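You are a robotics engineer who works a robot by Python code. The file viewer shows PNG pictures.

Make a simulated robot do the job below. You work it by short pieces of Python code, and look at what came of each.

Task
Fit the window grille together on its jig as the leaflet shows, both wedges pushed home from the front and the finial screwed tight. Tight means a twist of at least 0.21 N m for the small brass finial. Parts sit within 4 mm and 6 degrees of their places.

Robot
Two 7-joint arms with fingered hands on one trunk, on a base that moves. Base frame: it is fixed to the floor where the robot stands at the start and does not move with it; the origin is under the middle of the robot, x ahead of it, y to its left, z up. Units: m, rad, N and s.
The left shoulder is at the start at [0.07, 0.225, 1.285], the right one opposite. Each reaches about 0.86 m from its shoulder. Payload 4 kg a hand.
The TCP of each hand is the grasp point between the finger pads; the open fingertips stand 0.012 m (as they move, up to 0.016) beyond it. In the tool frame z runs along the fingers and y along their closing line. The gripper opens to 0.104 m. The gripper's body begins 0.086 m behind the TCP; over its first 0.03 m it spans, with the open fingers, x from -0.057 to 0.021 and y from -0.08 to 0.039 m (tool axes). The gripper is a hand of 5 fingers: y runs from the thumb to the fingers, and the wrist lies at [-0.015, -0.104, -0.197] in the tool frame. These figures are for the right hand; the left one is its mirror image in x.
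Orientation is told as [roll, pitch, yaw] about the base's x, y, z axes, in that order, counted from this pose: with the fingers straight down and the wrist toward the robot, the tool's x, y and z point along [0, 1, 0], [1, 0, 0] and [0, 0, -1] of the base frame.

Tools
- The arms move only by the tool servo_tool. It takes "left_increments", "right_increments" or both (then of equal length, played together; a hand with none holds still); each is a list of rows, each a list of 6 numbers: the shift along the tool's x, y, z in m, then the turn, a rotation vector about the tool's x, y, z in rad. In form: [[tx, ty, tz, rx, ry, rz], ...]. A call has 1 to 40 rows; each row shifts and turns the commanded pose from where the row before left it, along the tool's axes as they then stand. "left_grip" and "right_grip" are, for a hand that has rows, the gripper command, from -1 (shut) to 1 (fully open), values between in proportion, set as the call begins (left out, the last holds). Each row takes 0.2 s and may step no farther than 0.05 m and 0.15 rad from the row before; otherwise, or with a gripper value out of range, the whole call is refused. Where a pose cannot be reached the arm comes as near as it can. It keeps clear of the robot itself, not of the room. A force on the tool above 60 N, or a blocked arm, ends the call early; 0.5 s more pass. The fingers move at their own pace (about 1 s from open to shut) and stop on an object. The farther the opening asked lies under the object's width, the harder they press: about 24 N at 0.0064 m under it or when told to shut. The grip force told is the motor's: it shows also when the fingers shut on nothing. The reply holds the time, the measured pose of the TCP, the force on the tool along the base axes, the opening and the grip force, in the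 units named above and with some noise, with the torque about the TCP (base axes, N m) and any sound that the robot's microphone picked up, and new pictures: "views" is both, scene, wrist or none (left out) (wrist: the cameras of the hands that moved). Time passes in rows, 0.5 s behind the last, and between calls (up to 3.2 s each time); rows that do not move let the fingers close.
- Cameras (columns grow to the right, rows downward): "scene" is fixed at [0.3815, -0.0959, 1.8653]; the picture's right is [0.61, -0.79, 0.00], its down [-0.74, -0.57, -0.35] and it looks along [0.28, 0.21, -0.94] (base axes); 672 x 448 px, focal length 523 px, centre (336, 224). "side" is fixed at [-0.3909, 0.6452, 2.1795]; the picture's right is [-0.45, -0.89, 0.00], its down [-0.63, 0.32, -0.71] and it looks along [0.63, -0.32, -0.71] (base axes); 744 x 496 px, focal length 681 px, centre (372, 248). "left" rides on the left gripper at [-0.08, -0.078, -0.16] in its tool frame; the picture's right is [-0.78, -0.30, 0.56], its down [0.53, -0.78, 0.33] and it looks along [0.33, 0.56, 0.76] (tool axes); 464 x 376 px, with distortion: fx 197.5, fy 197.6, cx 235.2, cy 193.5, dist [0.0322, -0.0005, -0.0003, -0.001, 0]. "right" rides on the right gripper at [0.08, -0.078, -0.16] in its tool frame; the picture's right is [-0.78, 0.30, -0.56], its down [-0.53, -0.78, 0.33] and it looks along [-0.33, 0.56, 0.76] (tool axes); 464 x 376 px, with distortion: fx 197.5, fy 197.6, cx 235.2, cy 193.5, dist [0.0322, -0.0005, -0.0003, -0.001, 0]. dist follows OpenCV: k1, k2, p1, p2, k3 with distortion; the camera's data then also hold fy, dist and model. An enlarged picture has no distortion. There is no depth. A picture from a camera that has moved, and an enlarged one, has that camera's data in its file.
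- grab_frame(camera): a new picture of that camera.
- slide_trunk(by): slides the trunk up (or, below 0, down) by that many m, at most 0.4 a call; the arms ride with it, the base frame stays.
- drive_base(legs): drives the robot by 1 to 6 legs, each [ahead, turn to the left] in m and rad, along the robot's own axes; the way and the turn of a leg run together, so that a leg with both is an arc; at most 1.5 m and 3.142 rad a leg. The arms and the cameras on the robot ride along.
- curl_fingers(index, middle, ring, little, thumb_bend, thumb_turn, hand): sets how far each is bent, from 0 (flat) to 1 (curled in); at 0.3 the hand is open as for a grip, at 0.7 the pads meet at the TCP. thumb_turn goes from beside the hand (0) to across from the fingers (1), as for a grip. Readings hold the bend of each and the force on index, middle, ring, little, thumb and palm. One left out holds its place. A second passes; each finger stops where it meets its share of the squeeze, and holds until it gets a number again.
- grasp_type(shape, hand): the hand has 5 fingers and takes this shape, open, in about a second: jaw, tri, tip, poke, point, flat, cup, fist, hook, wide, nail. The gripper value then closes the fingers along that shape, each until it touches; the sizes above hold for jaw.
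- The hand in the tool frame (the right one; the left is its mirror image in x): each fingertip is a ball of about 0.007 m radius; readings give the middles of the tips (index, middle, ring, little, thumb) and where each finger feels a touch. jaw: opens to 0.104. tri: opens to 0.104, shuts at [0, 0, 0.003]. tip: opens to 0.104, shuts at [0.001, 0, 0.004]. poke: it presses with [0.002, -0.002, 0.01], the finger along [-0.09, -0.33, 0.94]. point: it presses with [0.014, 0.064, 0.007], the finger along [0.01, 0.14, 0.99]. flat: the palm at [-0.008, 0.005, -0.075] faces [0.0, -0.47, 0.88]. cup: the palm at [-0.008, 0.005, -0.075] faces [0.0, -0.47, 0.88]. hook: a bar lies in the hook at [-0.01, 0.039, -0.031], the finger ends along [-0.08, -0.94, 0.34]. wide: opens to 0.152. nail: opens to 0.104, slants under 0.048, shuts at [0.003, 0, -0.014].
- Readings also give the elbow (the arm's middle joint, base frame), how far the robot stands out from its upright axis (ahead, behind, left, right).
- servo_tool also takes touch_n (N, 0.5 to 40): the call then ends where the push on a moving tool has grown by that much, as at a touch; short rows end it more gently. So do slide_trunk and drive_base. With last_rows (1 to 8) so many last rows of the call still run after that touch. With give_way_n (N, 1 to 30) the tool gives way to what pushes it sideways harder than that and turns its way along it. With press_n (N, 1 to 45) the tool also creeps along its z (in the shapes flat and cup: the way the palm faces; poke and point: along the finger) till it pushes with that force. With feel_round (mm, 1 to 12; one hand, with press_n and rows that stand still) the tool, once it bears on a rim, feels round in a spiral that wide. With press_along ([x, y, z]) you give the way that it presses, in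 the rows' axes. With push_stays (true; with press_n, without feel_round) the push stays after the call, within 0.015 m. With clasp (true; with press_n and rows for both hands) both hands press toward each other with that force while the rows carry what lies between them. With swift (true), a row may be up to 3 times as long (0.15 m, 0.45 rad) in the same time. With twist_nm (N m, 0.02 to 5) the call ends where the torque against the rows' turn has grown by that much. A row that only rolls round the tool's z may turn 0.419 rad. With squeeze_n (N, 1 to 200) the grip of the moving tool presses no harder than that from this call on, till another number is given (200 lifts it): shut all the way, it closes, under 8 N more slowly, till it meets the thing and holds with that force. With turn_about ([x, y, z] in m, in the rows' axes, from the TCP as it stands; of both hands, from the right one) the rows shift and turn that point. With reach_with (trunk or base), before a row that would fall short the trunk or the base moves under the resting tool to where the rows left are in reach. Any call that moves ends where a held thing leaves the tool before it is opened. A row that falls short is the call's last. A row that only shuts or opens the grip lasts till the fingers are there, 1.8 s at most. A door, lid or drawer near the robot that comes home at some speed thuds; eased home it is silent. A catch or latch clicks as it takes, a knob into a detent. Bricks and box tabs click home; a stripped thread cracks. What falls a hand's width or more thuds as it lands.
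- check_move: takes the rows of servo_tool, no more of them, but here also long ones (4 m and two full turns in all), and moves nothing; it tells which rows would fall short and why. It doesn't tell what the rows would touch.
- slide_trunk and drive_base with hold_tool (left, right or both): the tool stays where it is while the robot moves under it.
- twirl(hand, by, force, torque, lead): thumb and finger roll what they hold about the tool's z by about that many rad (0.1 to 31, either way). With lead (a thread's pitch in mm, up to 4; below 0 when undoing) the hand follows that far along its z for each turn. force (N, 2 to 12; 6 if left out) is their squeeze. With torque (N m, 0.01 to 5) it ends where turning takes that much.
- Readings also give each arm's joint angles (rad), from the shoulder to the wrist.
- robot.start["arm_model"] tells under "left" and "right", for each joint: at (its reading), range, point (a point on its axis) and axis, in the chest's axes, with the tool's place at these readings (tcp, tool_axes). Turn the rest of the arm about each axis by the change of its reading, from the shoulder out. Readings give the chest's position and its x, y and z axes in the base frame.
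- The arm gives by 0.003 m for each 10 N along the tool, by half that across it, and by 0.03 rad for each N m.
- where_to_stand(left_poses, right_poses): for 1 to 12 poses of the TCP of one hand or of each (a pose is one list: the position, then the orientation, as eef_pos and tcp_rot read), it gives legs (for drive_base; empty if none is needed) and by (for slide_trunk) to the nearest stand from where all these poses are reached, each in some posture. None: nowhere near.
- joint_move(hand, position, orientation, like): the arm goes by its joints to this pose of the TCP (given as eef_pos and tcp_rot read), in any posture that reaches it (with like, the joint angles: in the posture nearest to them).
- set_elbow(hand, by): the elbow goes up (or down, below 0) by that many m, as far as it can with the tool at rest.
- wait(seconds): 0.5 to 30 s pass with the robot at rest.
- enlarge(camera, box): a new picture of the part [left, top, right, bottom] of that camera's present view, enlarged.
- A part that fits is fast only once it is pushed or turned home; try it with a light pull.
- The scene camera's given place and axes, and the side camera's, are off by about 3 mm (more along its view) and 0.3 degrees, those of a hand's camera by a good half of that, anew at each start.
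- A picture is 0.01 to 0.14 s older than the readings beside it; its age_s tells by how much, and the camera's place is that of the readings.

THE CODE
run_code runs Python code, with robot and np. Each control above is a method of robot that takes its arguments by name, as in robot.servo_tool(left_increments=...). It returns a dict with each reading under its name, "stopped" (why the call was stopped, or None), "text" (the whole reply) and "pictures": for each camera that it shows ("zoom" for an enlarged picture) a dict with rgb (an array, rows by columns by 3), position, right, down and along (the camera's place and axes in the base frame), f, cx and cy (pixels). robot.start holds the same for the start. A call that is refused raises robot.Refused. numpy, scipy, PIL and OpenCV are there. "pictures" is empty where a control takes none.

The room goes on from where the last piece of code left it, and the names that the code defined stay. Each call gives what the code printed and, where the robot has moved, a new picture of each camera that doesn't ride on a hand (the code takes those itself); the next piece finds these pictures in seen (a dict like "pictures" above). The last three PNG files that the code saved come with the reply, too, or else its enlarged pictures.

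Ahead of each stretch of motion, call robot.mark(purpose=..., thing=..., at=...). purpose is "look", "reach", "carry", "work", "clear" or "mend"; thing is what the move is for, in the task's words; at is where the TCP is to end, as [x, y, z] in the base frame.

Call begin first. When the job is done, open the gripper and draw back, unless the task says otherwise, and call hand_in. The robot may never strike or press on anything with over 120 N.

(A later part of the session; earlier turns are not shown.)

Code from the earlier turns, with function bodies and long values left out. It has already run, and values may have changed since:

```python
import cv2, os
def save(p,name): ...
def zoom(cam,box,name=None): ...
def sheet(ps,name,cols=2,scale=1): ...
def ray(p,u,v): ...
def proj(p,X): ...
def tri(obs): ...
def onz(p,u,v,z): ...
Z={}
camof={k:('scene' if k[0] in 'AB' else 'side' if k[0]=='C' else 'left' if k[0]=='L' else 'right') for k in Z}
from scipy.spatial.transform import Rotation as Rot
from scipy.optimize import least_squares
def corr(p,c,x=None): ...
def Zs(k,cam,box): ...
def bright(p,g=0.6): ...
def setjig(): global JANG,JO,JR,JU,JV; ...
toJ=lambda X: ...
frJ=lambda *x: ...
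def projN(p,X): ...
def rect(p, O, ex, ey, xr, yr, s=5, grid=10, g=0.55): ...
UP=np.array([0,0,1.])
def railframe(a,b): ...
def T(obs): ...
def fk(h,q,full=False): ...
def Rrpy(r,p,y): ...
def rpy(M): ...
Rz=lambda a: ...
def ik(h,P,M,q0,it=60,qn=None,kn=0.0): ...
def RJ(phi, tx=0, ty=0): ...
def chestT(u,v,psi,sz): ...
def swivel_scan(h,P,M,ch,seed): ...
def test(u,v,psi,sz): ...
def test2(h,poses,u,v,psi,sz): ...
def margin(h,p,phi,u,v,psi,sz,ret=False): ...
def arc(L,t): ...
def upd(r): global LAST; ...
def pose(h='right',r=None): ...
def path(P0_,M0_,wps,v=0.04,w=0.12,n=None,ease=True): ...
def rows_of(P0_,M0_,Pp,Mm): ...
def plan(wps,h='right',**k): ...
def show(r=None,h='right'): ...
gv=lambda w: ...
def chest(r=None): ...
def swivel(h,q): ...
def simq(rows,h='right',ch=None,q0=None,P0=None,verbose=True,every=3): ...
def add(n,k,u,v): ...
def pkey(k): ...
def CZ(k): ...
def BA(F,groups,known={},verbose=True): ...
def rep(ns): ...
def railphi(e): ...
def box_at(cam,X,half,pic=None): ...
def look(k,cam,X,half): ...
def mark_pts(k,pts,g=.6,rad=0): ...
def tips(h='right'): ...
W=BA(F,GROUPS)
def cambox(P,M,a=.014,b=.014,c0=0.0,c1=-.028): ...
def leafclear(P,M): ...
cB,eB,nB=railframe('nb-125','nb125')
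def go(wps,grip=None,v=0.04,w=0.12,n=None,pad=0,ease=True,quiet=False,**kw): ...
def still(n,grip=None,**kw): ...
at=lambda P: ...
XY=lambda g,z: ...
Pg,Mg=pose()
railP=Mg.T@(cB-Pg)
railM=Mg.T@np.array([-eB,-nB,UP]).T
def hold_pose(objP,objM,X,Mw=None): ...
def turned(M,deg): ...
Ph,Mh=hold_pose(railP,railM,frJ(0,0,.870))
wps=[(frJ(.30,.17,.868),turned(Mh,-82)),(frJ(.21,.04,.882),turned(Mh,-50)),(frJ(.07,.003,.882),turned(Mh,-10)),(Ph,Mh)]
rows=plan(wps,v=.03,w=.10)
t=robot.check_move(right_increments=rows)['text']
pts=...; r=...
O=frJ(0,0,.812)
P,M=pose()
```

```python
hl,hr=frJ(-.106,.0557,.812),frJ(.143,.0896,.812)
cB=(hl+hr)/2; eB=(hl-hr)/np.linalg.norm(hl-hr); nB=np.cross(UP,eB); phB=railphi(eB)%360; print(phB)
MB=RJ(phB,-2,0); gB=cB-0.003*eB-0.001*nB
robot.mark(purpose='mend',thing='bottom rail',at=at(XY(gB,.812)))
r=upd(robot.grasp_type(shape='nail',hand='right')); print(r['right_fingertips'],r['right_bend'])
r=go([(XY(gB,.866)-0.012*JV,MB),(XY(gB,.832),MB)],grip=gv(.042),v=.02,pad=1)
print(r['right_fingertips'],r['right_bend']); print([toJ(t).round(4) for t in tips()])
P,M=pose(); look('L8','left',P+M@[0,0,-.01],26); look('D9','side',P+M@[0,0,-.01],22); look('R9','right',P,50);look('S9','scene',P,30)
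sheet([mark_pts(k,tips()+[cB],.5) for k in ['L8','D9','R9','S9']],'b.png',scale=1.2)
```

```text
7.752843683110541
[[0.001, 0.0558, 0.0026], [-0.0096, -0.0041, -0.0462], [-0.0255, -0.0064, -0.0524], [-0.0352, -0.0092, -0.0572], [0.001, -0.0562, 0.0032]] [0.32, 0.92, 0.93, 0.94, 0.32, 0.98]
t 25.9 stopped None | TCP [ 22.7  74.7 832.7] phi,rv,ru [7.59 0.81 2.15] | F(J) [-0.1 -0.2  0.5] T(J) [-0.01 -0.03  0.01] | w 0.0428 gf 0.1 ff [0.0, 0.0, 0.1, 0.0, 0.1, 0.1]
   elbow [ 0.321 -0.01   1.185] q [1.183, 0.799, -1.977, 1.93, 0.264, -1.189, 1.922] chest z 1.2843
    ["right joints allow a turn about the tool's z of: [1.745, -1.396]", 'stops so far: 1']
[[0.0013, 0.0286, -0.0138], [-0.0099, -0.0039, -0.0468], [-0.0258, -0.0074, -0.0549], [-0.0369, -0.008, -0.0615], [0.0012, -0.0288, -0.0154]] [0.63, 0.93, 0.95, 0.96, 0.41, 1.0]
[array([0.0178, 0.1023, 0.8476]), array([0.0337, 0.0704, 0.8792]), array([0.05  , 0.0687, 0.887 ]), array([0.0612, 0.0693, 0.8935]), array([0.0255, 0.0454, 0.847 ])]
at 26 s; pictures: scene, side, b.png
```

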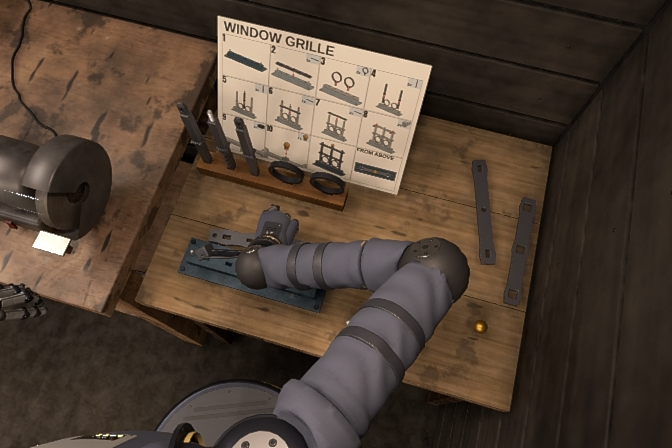

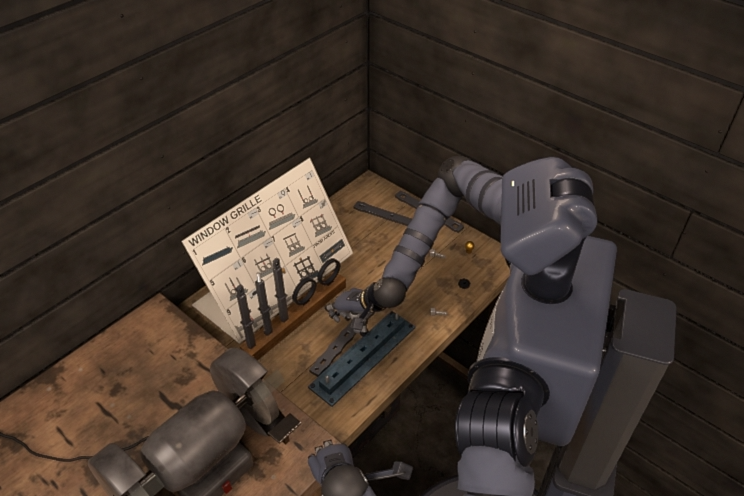

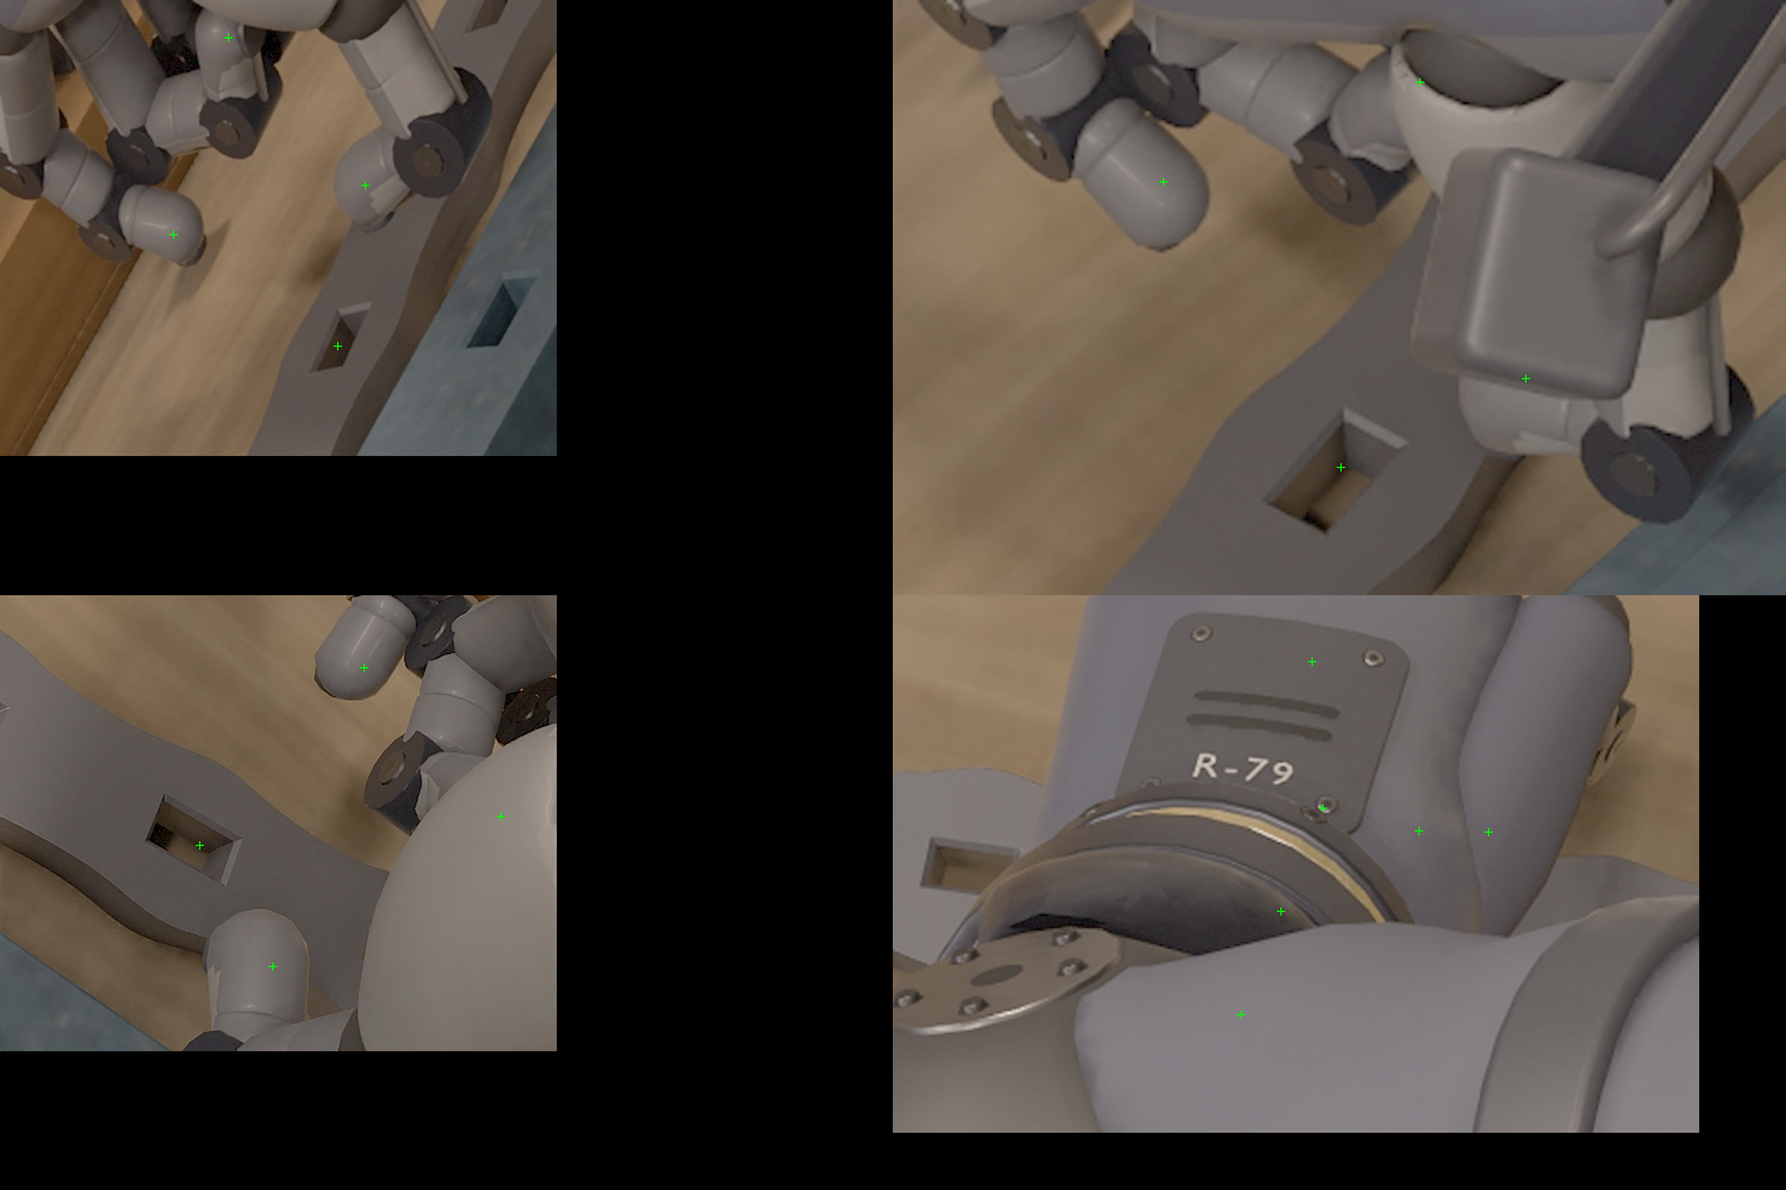

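```python
P,M=pose()
for n,o in dict(thumbIP=[('L8',428/1.2,160/1.2),('D9',(1636-893)/1.2,477/1.2)],idxDIP=[('L8',104/1.2,240/1.2),('D9',(1035-893)/1.2,150/1.2)],midDIP=[('L8',226/1.2,132/1.2),('D9',(1330-893)/1.2,187/1.2),('R9',390/1.2,(770-595)/1.2)],hole=[('L8',340/1.2,337/1.2),('D9',(1336-893)/1.2,471/1.2),('R9',193/1.2,(840-595)/1.2)]).items():
    X,e=tri([(CZ(k),u,v) for k,u,v in o]); print(n,(toJ(X)*1000).round(1),(M.T@(X-P)*1000).round(1),e)
sheet([rect(CZ(k),frJ(0,0,.8085),JU,JV,(-60,60),(0,100),s=6,grid=5) for k in ['S8','D_jig2']],'a.png')
```

```text
thumbIP [ 19.4  19.3 855.1] [ 10.8 -53.5 -24.4] [np.float64(1.1), np.float64(1.1)]
idxDIP [  6.7 112.7 856.9] [ 11.   40.7 -22.5] [np.float64(1.3), np.float64(1.3)]
midDIP [ 21.3  73.7 866.7] [  1.8   0.6 -34. ] [np.float64(1.5), np.float64(1.1), np.float64(0.6)]
hole [ 16.5  70.5 815.1] [ 6.5 -4.  17.5] [np.float64(1.7), np.float64(0.8), np.float64(0.9)]
at 26 s; pictures: a.png
```

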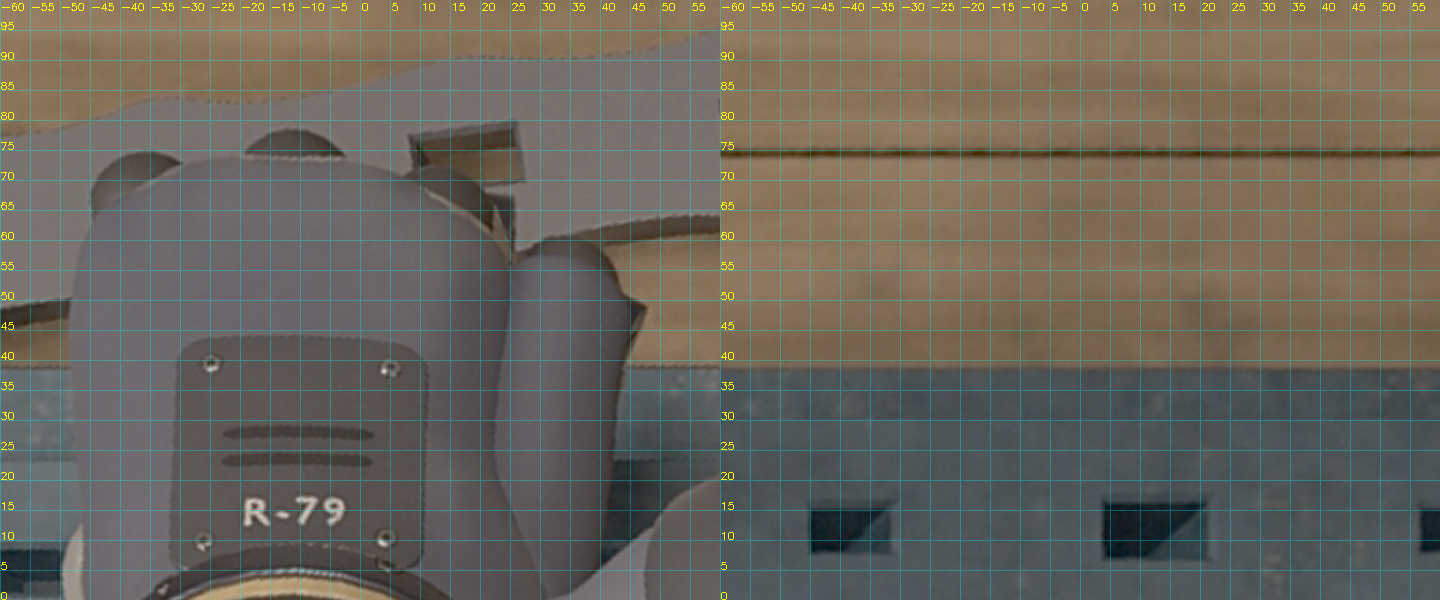

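```python
MB=RJ(phB,-2,3); gB=cB+0.002*eB-0.002*nB+0.0005*eB
robot.mark(purpose='mend',thing='bottom rail',at=at(XY(gB,.812)))
r=go([(XY(gB,.851),MB)],v=.02,ease=False)
r=upd(robot.grasp_type(shape='tri',hand='right')); print(r['right_fingertips'],r['right_bend'])
r=go([(XY(gB,.850),MB)],grip=gv(.042),n=3,ease=False,quiet=True)
print(r['right_fingertips'],r['right_bend'],r['right_width'])
if r['right_width']<.05:
    r=go([(XY(gB,.826),MB)],v=.012,ease=False)
print(r['right_fingertips'],r['right_bend']); print([toJ(t).round(4) for t in tips()])
P,M=pose(); look('L8','left',P+M@[0,0,-.01],26); look('D9','side',P+M@[0,0,-.01],22); look('R9','right',P,50)
sheet([mark_pts(k,tips()+[cB],.5) for k in ['L8','D9','R9']],'b.png',scale=1.2)
```

```text
t 27.3 stopped None | TCP [ 16.5  74.6 848.7] phi,rv,ru [8.05 2.6  1.6 ] | F(J) [ 0.3 -0.6  0.9] T(J) [-0.   -0.01 -0.01] | w 0.0428 gf 0.0 ff [0.0, 0.0, 0.0, 0.0, 0.0, 0.1]
   elbow [ 0.323 -0.015  1.196] q [1.222, 0.824, -1.974, 1.97, 0.29, -1.169, 1.916] chest z 1.2838
    ["right joints allow a turn about the tool's z of: [1.745, -6.283]", 'stops so far: 1']
[[0.0076, 0.0562, 0.0042], [-0.0089, 0.0518, 0.0045], [-0.0258, -0.0074, -0.0549], [-0.0369, -0.008, -0.0615], [0.0007, -0.058, 0.0023]] [0.32, 0.36, 0.95, 0.96, 0.35, 0.98]
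[[0.0076, 0.0293, 0.0044], [-0.0095, 0.03, 0.0046], [-0.0258, -0.0074, -0.0549], [-0.0369, -0.008, -0.0615], [0.0002, -0.0299, 0.0026]] [0.53, 0.53, 0.95, 0.96, 0.52, 1.0] 0.0463
t 30.4 stopped None | TCP [ 17.7  75.2 827. ] phi,rv,ru [7.6  3.32 1.93] | F(J) [-0.2 -0.   0.2] T(J) [0.03 0.02 0.02] | w 0.042 gf 0.1 ff [0.0, 0.1, 0.1, 0.1, 0.0, 0.0]
   elbow [ 0.32  -0.014  1.182] q [1.162, 0.805, -1.97, 1.909, 0.232, -1.136, 1.951] chest z 1.2838
    ["right joints allow a turn about the tool's z of: [1.92, -6.283]", 'stops so far: 1']
[[0.0076, 0.0271, 0.0035], [-0.0094, 0.0285, 0.0032], [-0.0256, -0.0068, -0.056], [-0.0374, -0.0078, -0.062], [0.0003, -0.0281, 0.0033]] [0.54, 0.54, 0.95, 0.96, 0.54, 1.0]
[array([0.0064, 0.1011, 0.825 ]), array([0.0231, 0.1048, 0.8245]), array([0.0472, 0.07  , 0.8812]), array([0.0593, 0.0704, 0.8866]), array([0.0209, 0.0474, 0.8226])]
at 30 s; pictures: scene, side, b.png
```

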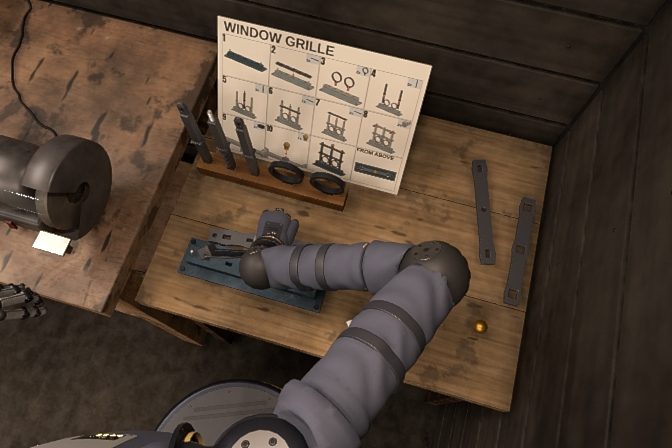

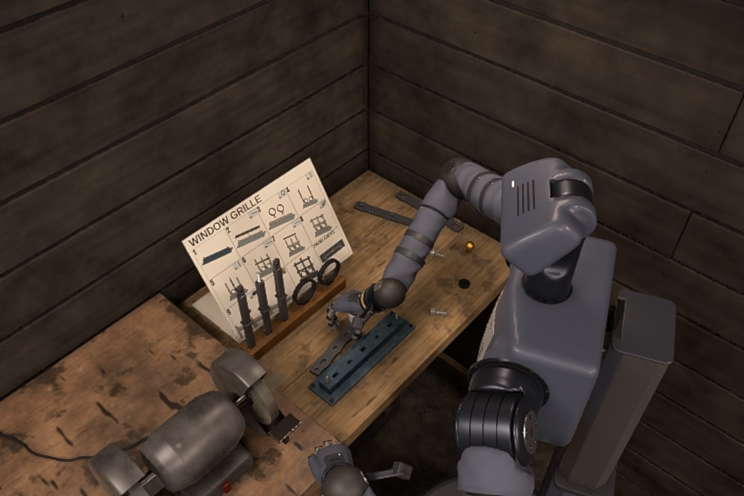

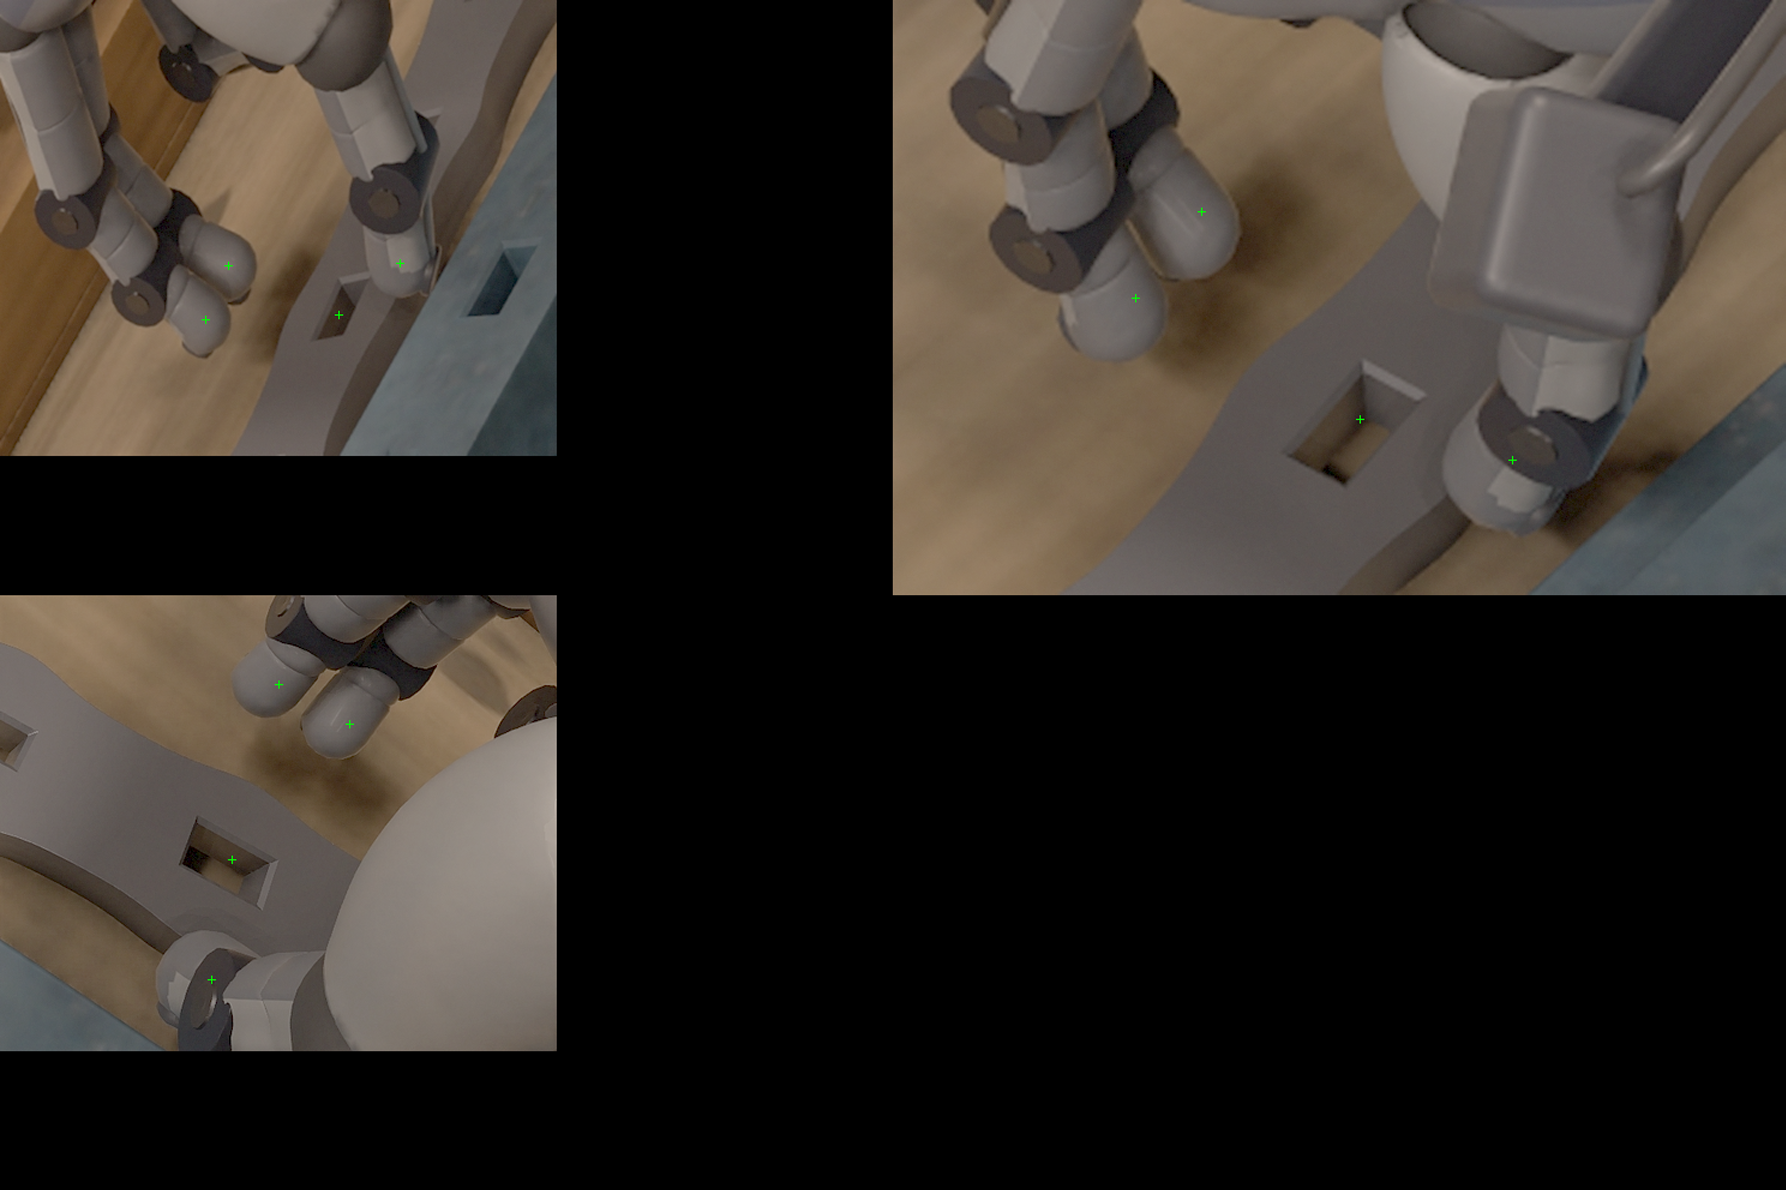

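```python
MB=RJ(phB,0,1.5); g2=pose()[0]-0.0005*JV
r=go([(XY(g2,.817),MB),(XY(g2,.806),MB)],v=.004,ease=False,touch_n=4)
print(r['right_fingertips'],r.get('right_touch')); print([toJ(t).round(4) for t in tips()])
if pose()[0][2]<.816:
    r=still(2,press_n=7); print(r['right_fingertips'],r.get('right_touch')); print([toJ(t).round(4) for t in tips()])
    r=still(6,grip=-1,press_n=7,squeeze_n=18); print(r['right_fingertips'],r.get('right_touch')); print([toJ(t).round(4) for t in tips()])
P,M=pose(); look('L8','left',P+M@[0,0,-.01],26); look('D9','side',P+M@[0,0,-.01],22); look('R9','right',P,50)
sheet([mark_pts(k,tips()+[cB],.5) for k in ['L8','D9','R9']],'b.png',scale=1.2)
```

```text
t 32.2 stopped stopped in row 6 (right hand): the force on the tool changed by as much as was asked; the commanded pose now lies on the row's line, as far along as the tool got | TCP [ 17.6  75.1 812.9] phi,rv,ru [ 7.77  1.74 -0.35] | F(J) [0.5 1.8 0.6] T(J) [ 0.04 -0.01 -0.04] | w 0.0407 gf 0.1 ff [0.1, 1.0, 0.0, 0.0, 1.9, 0.1]
   elbow [ 0.314 -0.015  1.177] q [1.18, 0.775, -1.995, 1.866, 0.293, -1.11, 1.929] chest z 1.2818
    ["right joints allow a turn about the tool's z of: [1.92, -6.283]", 'stops so far: 1', "stopped in row 6 (right hand): the force on the tool changed by as much as was asked; the commanded pose now lies on the row's line, as far along as the tool got"]
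[[0.0076, 0.0271, 0.0035], [-0.0094, 0.0285, 0.0032], [-0.0256, -0.0068, -0.056], [-0.0374, -0.0078, -0.062], [0.0003, -0.0281, 0.0033]] [None, [-0.0121, 0.0267, 0.0125], None, None, [0.0027, -0.0351, 0.0063]]
[array([0.0063, 0.1009, 0.8096]), array([0.0229, 0.1046, 0.8094]), array([0.0455, 0.0722, 0.8681]), array([0.0575, 0.0728, 0.8737]), array([0.021 , 0.0472, 0.8097])]
t 32.7 stopped None | TCP [ 17.2  75.3 812.8] phi,rv,ru [7.88 1.64 0.12] | F(J) [0.7 3.6 6. ] T(J) [ 0.15 -0.05  0.02] | w 0.0418 gf 0.0 ff [0.0, 4.6, 0.0, 0.0, 2.7, 0.0]
   elbow [ 0.31  -0.01   1.179] q [1.176, 0.773, -1.995, 1.864, 0.284, -1.115, 1.932] chest z 1.282
    ["right joints allow a turn about the tool's z of: [1.92, -6.283]", 'stops so far: 1']
[[0.0076, 0.0271, 0.0035], [-0.0094, 0.0285, 0.0032], [-0.0256, -0.0068, -0.056], [-0.0374, -0.0078, -0.062], [0.0003, -0.0281, 0.0033]] [None, [-0.0127, 0.0259, 0.0123], None, None, [0.003, -0.0363, 0.0051]]
[array([0.0059, 0.1012, 0.8097]), array([0.0225, 0.1049, 0.8095]), array([0.0451, 0.072 , 0.868 ]), array([0.0571, 0.0726, 0.8737]), array([0.0207, 0.0475, 0.8093])]
t 34.4 stopped None | TCP [ 14.2  72.9 812.2] phi,rv,ru [ 7.94  1.69 -0.29] | F(J) [0.2 0.7 5.8] T(J) [-0.05 -0.04  0.05] | w 0.0268 gf 18.2 ff [7.7, 10.0, 0.0, 0.1, 19.3, 0.0]
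   elbow [ 0.309 -0.011  1.177] q [1.175, 0.773, -1.995, 1.866, 0.29, -1.11, 1.93] chest z 1.281
    ["right joints allow a turn about the tool's z of: [1.92, -6.283]", 'stops so far: 1']
[[0.0081, 0.0171, 0.0035], [-0.0093, 0.0195, 0.0029], [-0.0248, -0.0065, -0.0616], [-0.036, -0.0073, -0.067], [-0.0003, -0.0231, 0.0032]] [[0.0078, 0.0137, 0.0047], [-0.0088, 0.0153, 0.0054], None, None, [0.0001, -0.0197, 0.0046]]
[array([0.0037, 0.0887, 0.8089]), array([0.0206, 0.0935, 0.809 ]), array([0.0415, 0.0702, 0.873 ]), array([0.0528, 0.071 , 0.8781]), array([0.0176, 0.05  , 0.809 ])]
at 34 s; pictures: scene, side, b.png
```

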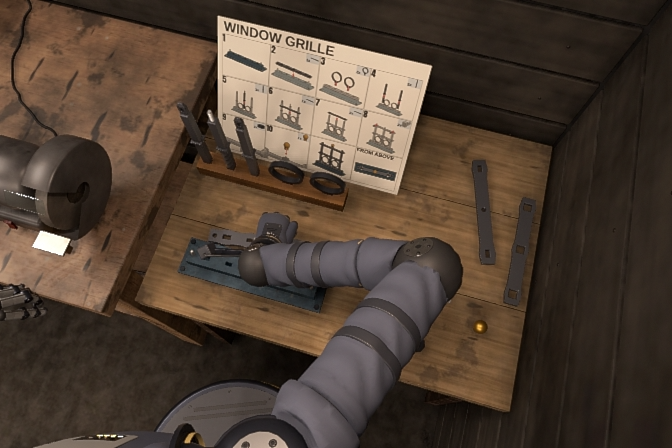

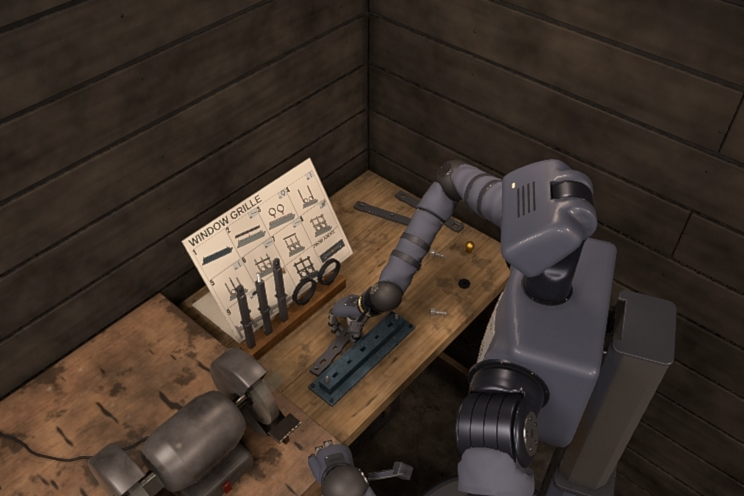

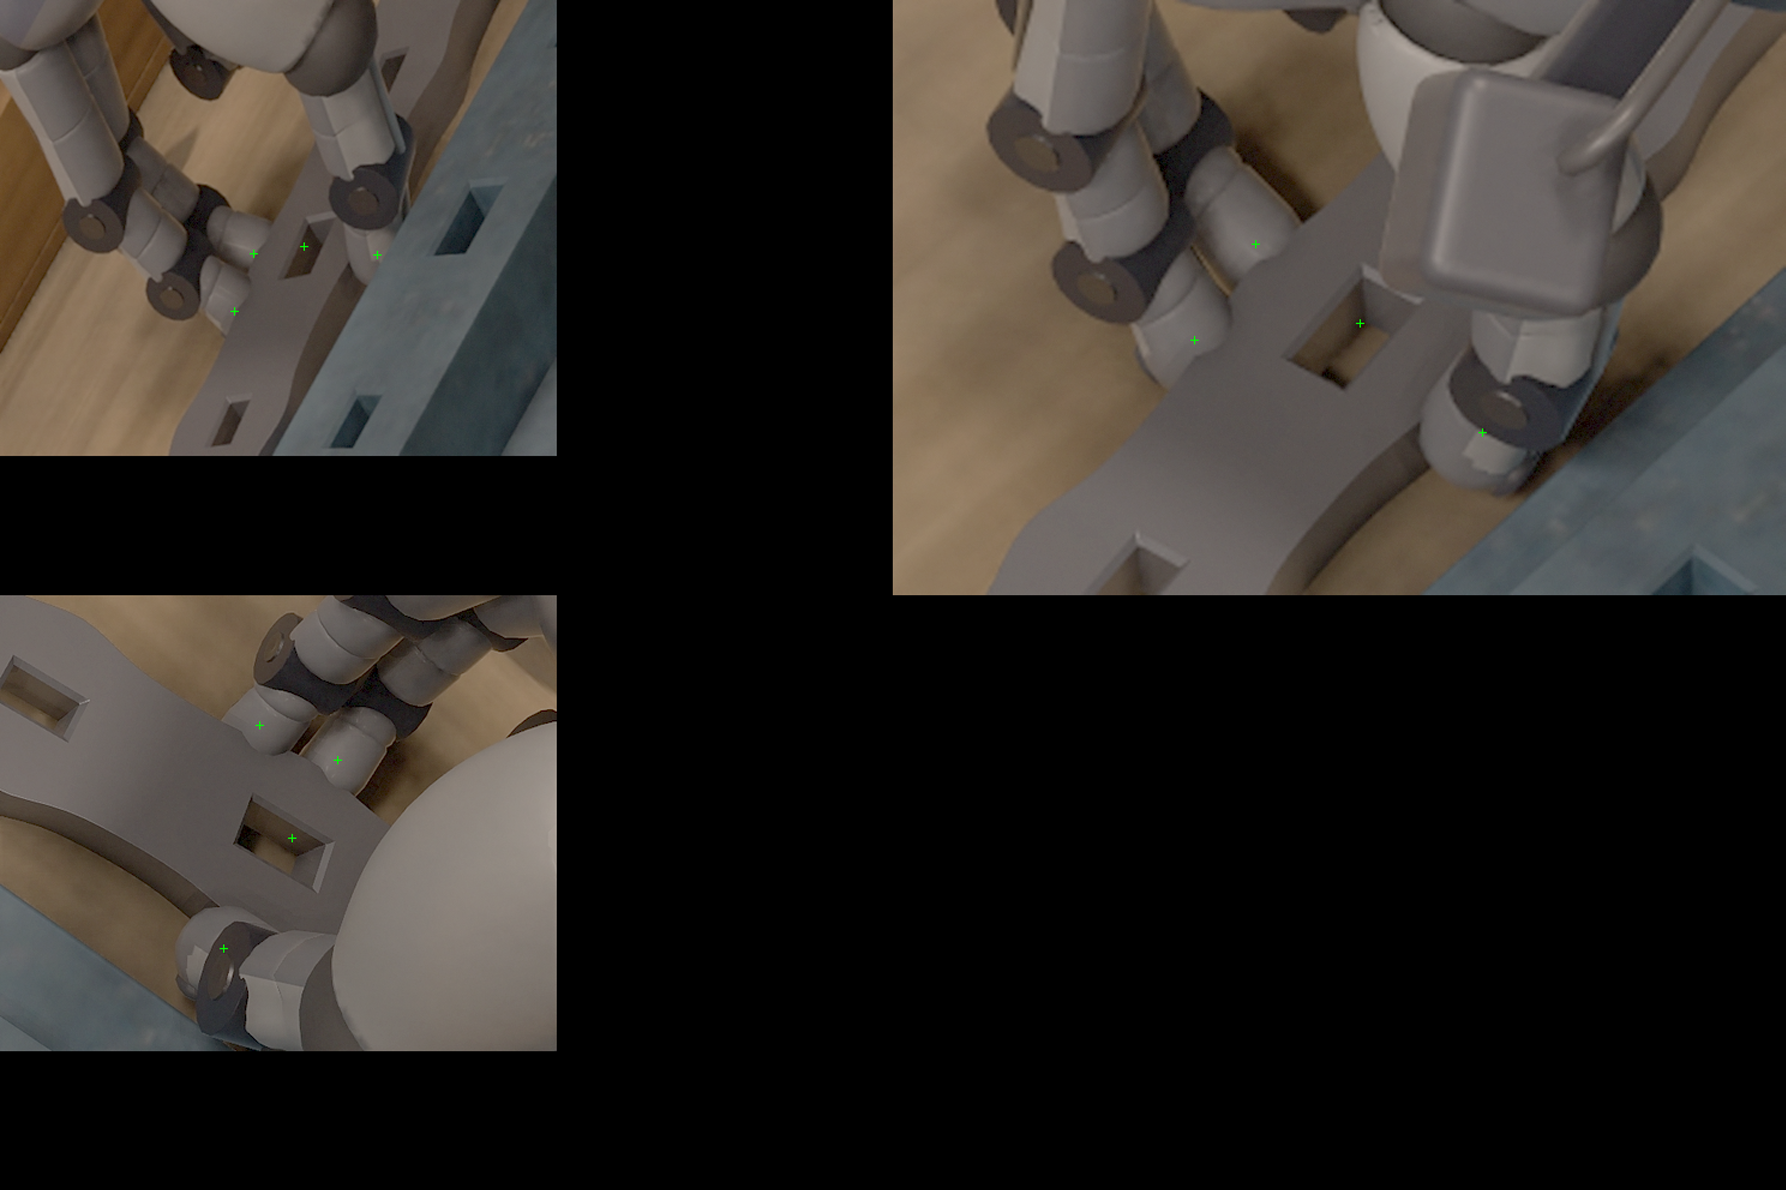

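```python
Pg,Mg=pose(); cB2=cB+0.001*eB
railP=Mg.T@(XY(cB2,.8122)-Pg); railM=Mg.T@np.array([-eB,-nB,UP]).T
HB=[60,130,300,300]
def snap(k): return Zs(k,'right',HB)
def gray(p): 
    g=cv2.GaussianBlur(cv2.cvtColor(np.asarray(p['rgb']),cv2.COLOR_RGB2GRAY).astype(np.float32),(0,0),1.0); g=np.log(g+8)
    return np.hypot(cv2.Sobel(g,cv2.CV_32F,1,0),cv2.Sobel(g,cv2.CV_32F,0,1))
def track(k0,k1,pts,h=22,s=18):
    a,b=gray(Z[k0]),gray(Z[k1]); out=[]
    for u,v in pts:
        u,v=int(u),int(v)
        if min(u,v)<h+s or u>a.shape[1]-h-s or v>a.shape[0]-h-s: out.append(None); continue
        m=cv2.matchTemplate(b[v-h-s:v+h+s,u-h-s:u+h+s],a[v-h:v+h,u-h:u+h],cv2.TM_CCOEFF_NORMED)
        m2=cv2.resize(m,None,fx=5,fy=5,interpolation=cv2.INTER_CUBIC); _,mx,_,l=cv2.minMaxLoc(m2)
        out.append((round((l[0]+.5)/5-.5-s,1),round((l[1]+.5)/5-.5-s,1),round(mx,2)))
    return out
def railpts(ss=(-.125,-.1,-.05,0,.05,.1,.125)):
    P,M=pose(); return [P+M@(railP+railM@[s,0,0]) for s in ss]
snap('H0'); tp=[proj(CZ('H0'),X) for X in railpts((-.125,-.1,-.05,0))]; print(np.round(tp),'px/mm',Z['H0']['f']/195)
robot.mark(purpose='carry',thing='bottom rail',at=at(frJ(0,0,.845)))
r=go([(Pg+[0,0,.022],Mg)],v=.008,pad=1); print(r['right_fingertips'],r.get('right_touch'))
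snap('H1'); print(track('H0','H1',tp))
look('D5','side',pose()[0],60); look('L5','left',pose()[0],75)
sheet([mark_pts(k,railpts()) for k in ['H1','L5','D5']],'a.png',cols=3,scale=.9)
```

```text
[[ 83.  71.]
 [142. 106.]
 [245. 166.]
 [332. 218.]] px/mm 1.997948717948718
t 35.9 stopped None | TCP [ 16.3  75.5 829.8] phi,rv,ru [ 7.88  1.74 -0.41] | F(J) [-0.1 -0.5 -6.9] T(J) [-0.01  0.04  0.  ] | w 0.0253 gf 18.0 ff [7.7, 8.8, 0.1, 0.0, 14.7, 0.0]
   elbow [ 0.319 -0.011  1.188] q [1.203, 0.799, -1.974, 1.915, 0.325, -1.14, 1.899] chest z 1.2809
    ["right joints allow a turn about the tool's z of: [1.92, -6.283]", 'stops so far: 1']
[[0.0072, 0.0177, 0.0038], [-0.0094, 0.0192, 0.0043], [-0.0252, -0.0052, -0.0647], [-0.0368, -0.0054, -0.0699], [-0.0002, -0.0229, 0.0029]] [[0.0068, 0.0148, 0.0043], [-0.0087, 0.0156, 0.0039], None, None, [-0.001, -0.0176, 0.0031]]
[(10.4, -14.6, 0.9), (9.2, -10.6, 0.56), (4.8, -4.6, 0.85), (0.4, -0.4, 0.73)]
at 36 s; pictures: scene, side
```

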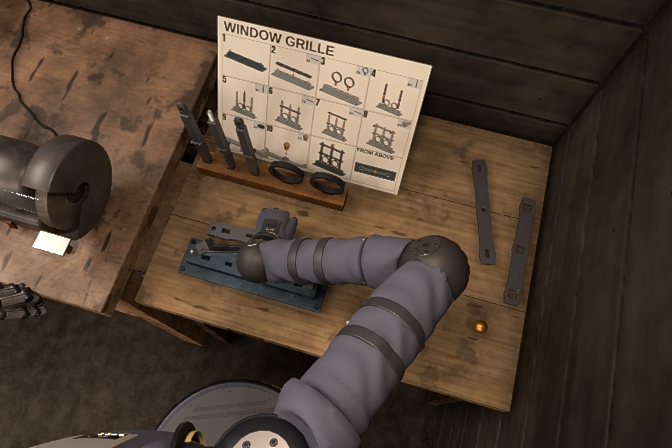

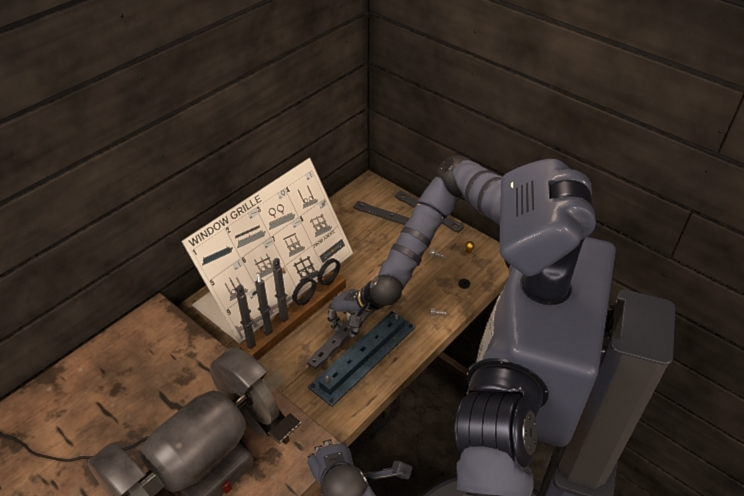

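View /workdir/runs/start0/a.png

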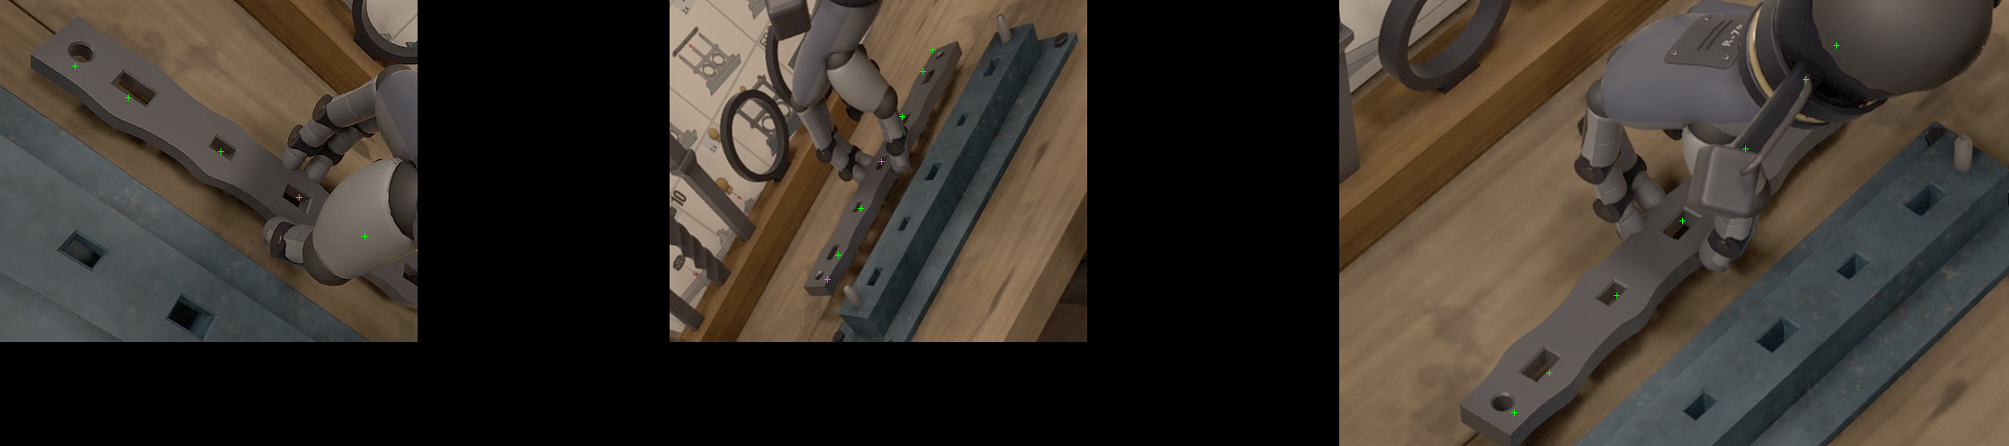

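```python
HOLES={'bot':[(-.125,10.4,None),(-.1,18.2,10.4),(-.05,14.2,8.6),(0,18.2,10.4),(.05,14.2,8.6),(.1,18.2,10.4),(.125,10.4,None)],
       'mid':[(-.1,20,20),(0,20,20),(.1,20,20)],'top':[(-.1,19,11),(0,11,None),(.1,19,11)]}
def outline(s,w,h,n=40):
    if h is None: a=np.linspace(0,2*np.pi,n); return np.c_[s+w/2000*np.cos(a),w/2000*np.sin(a),0*a]
    return np.array([[s+x*w/2000,y*h/2000,0] for x,y in [(-1,-1),(1,-1),(1,1),(-1,1),(-1,-1)]])
def findhole(k,O,Mo,hole,sr=7,S=6):
    s,w,h=hole; c=O+Mo@[s,0,0]; p=CZ(k); u,v=proj(p,c); H_,W_=p['rgb'].shape[:2]
    if not(8<u<W_-8 and 8<v<H_-8): return None
    hx=int(w/2+2.5); hy=int((h or w)/2+2.5)
    im=rect(p,c,Mo[:,0],Mo[:,1],(-hx-sr,hx+sr),(-hy-sr,hy+sr),s=S,grid=0,g=1)['rgb'].astype(np.float32)
    g=np.log(cv2.GaussianBlur(im,(0,0),1.2)+6)
    # the top face is plain: score = edge on the outline minus texture just outside it
    G=np.sqrt(np.sqrt((cv2.Sobel(g,cv2.CV_32F,1,0)**2+cv2.Sobel(g,cv2.CV_32F,0,1)**2).sum(2)))
    def mask(dw,th):
        m=np.zeros((2*hy*S,2*hx*S),np.uint8); o=outline(0,w+dw,None if h is None else h+dw)*1000
        cv2.polylines(m,[np.round(np.c_[(o[:,0]+hx)*S-.5,(hy-o[:,1])*S-.5]*16).astype(np.int32)],True,255,th,cv2.LINE_AA,4); m=m.astype(np.float32); return m/m.sum()
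    Tm=mask(-.3,2)-mask(2.8,5)
    m=cv2.matchTemplate(G,Tm,cv2.TM_CCORR); _,mx,_,l=cv2.minMaxLoc(m)
    X=c+Mo@[(l[0]/S-sr)/1000,-(l[1]/S-sr)/1000,0]
    return X,mx
def fitrail(kind,keys,O,Mo,thr=.22,sr=7,verbose=True):
    for it in range(2):
        ob=[]
        for k in keys:
            for hl_ in HOLES[kind]:
                f=findhole(k,O,Mo,hl_,sr if it==0 else 3)
                if f and f[1]>thr: ob.append((k,hl_[0],ray(CZ(k),*proj(CZ(k),f[0])),f[1]))
        def res(x):
            M2=Mo@Rot.from_rotvec([0,x[3],x[4]]).as_matrix(); r=[]
            for k,s,(o,d),sc in ob:
                e=O+x[:3]+M2@[s,0,0]-o; r+=list((e-d*(e@d))/{'left':.0012,'right':.0004,'side':.0006,'scene':.0006}[camof[k]])
            return np.r_[r,x[:3]/.006,x[3:]/.08]
        s=least_squares(res,np.zeros(5),loss='cauchy',x_scale=.001); x=s.x
        O=O+x[:3]; Mo=Mo@Rot.from_rotvec([0,x[3],x[4]]).as_matrix()
    if verbose:
        print([(k,s_,round(float(sc),2),round(1000*float(np.linalg.norm(np.cross(O+Mo@[s_,0,0]-o,d))),1)) for k,s_,(o,d),sc in ob])
        L=HOLES[kind][-1][0]; print('centre',(toJ(O)*1000).round(1),'ends',(toJ(O-Mo[:,0]*L)*1000).round(1),(toJ(O+Mo[:,0]*L)*1000).round(1))
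    return O,Mo
def draw(k,polys,g=.6,col=(0,255,0)):
    im=bright(Z[k],g)['rgb'].copy(); p=CZ(k)
    for X in polys:
        u,v=projN(p,np.array(X)); cv2.polylines(im,[np.round(np.clip(np.c_[u-.5,v-.5],-3000,3000)*16).astype(np.int32)],False,col,1,cv2.LINE_AA,4)
    return {'rgb':im}
railpoly=lambda kind,O,Mo:[O+outline(*h)@Mo.T for h in HOLES[kind]]
P,M=pose(); O,Mo=P+M@railP,M@railM@Rz(np.radians(-2))
look('S5','scene',P,80)
O,Mo=fitrail('bot',['H1','D5','L5','S5'],O,Mo)
sheet([draw(k,railpoly('bot',O,Mo)) for k in ['H1','L5','D5','S5']],'b.png',scale=1)
```

```text
[('H1', -0.125, 0.9, 0.4), ('H1', -0.1, 0.91, 0.3), ('H1', -0.05, 0.9, 0.2), ('H1', 0, 0.84, 0.1), ('D5', -0.125, 0.89, 1.0), ('D5', -0.1, 0.78, 0.4), ('D5', -0.05, 0.78, 0.6), ('D5', 0, 0.68, 0.6), ('L5', -0.125, 0.53, 0.6), ('L5', -0.1, 0.36, 0.7), ('L5', -0.05, 0.36, 0.6), ('L5', 0, 0.29, 0.4), ('L5', 0.05, 0.23, 0.4), ('L5', 0.1, 0.37, 0.6), ('L5', 0.125, 0.35, 0.5), ('S5', -0.125, 0.92, 0.5), ('S5', -0.1, 0.99, 0.4), ('S5', -0.05, 0.71, 0.4), ('S5', 0.1, 0.36, 2.5)]
centre [ 19.3  74.9 829.6] ends [-105.    63.   835.8] [143.6  86.7 823.3]
at 36 s; pictures: b.png
```

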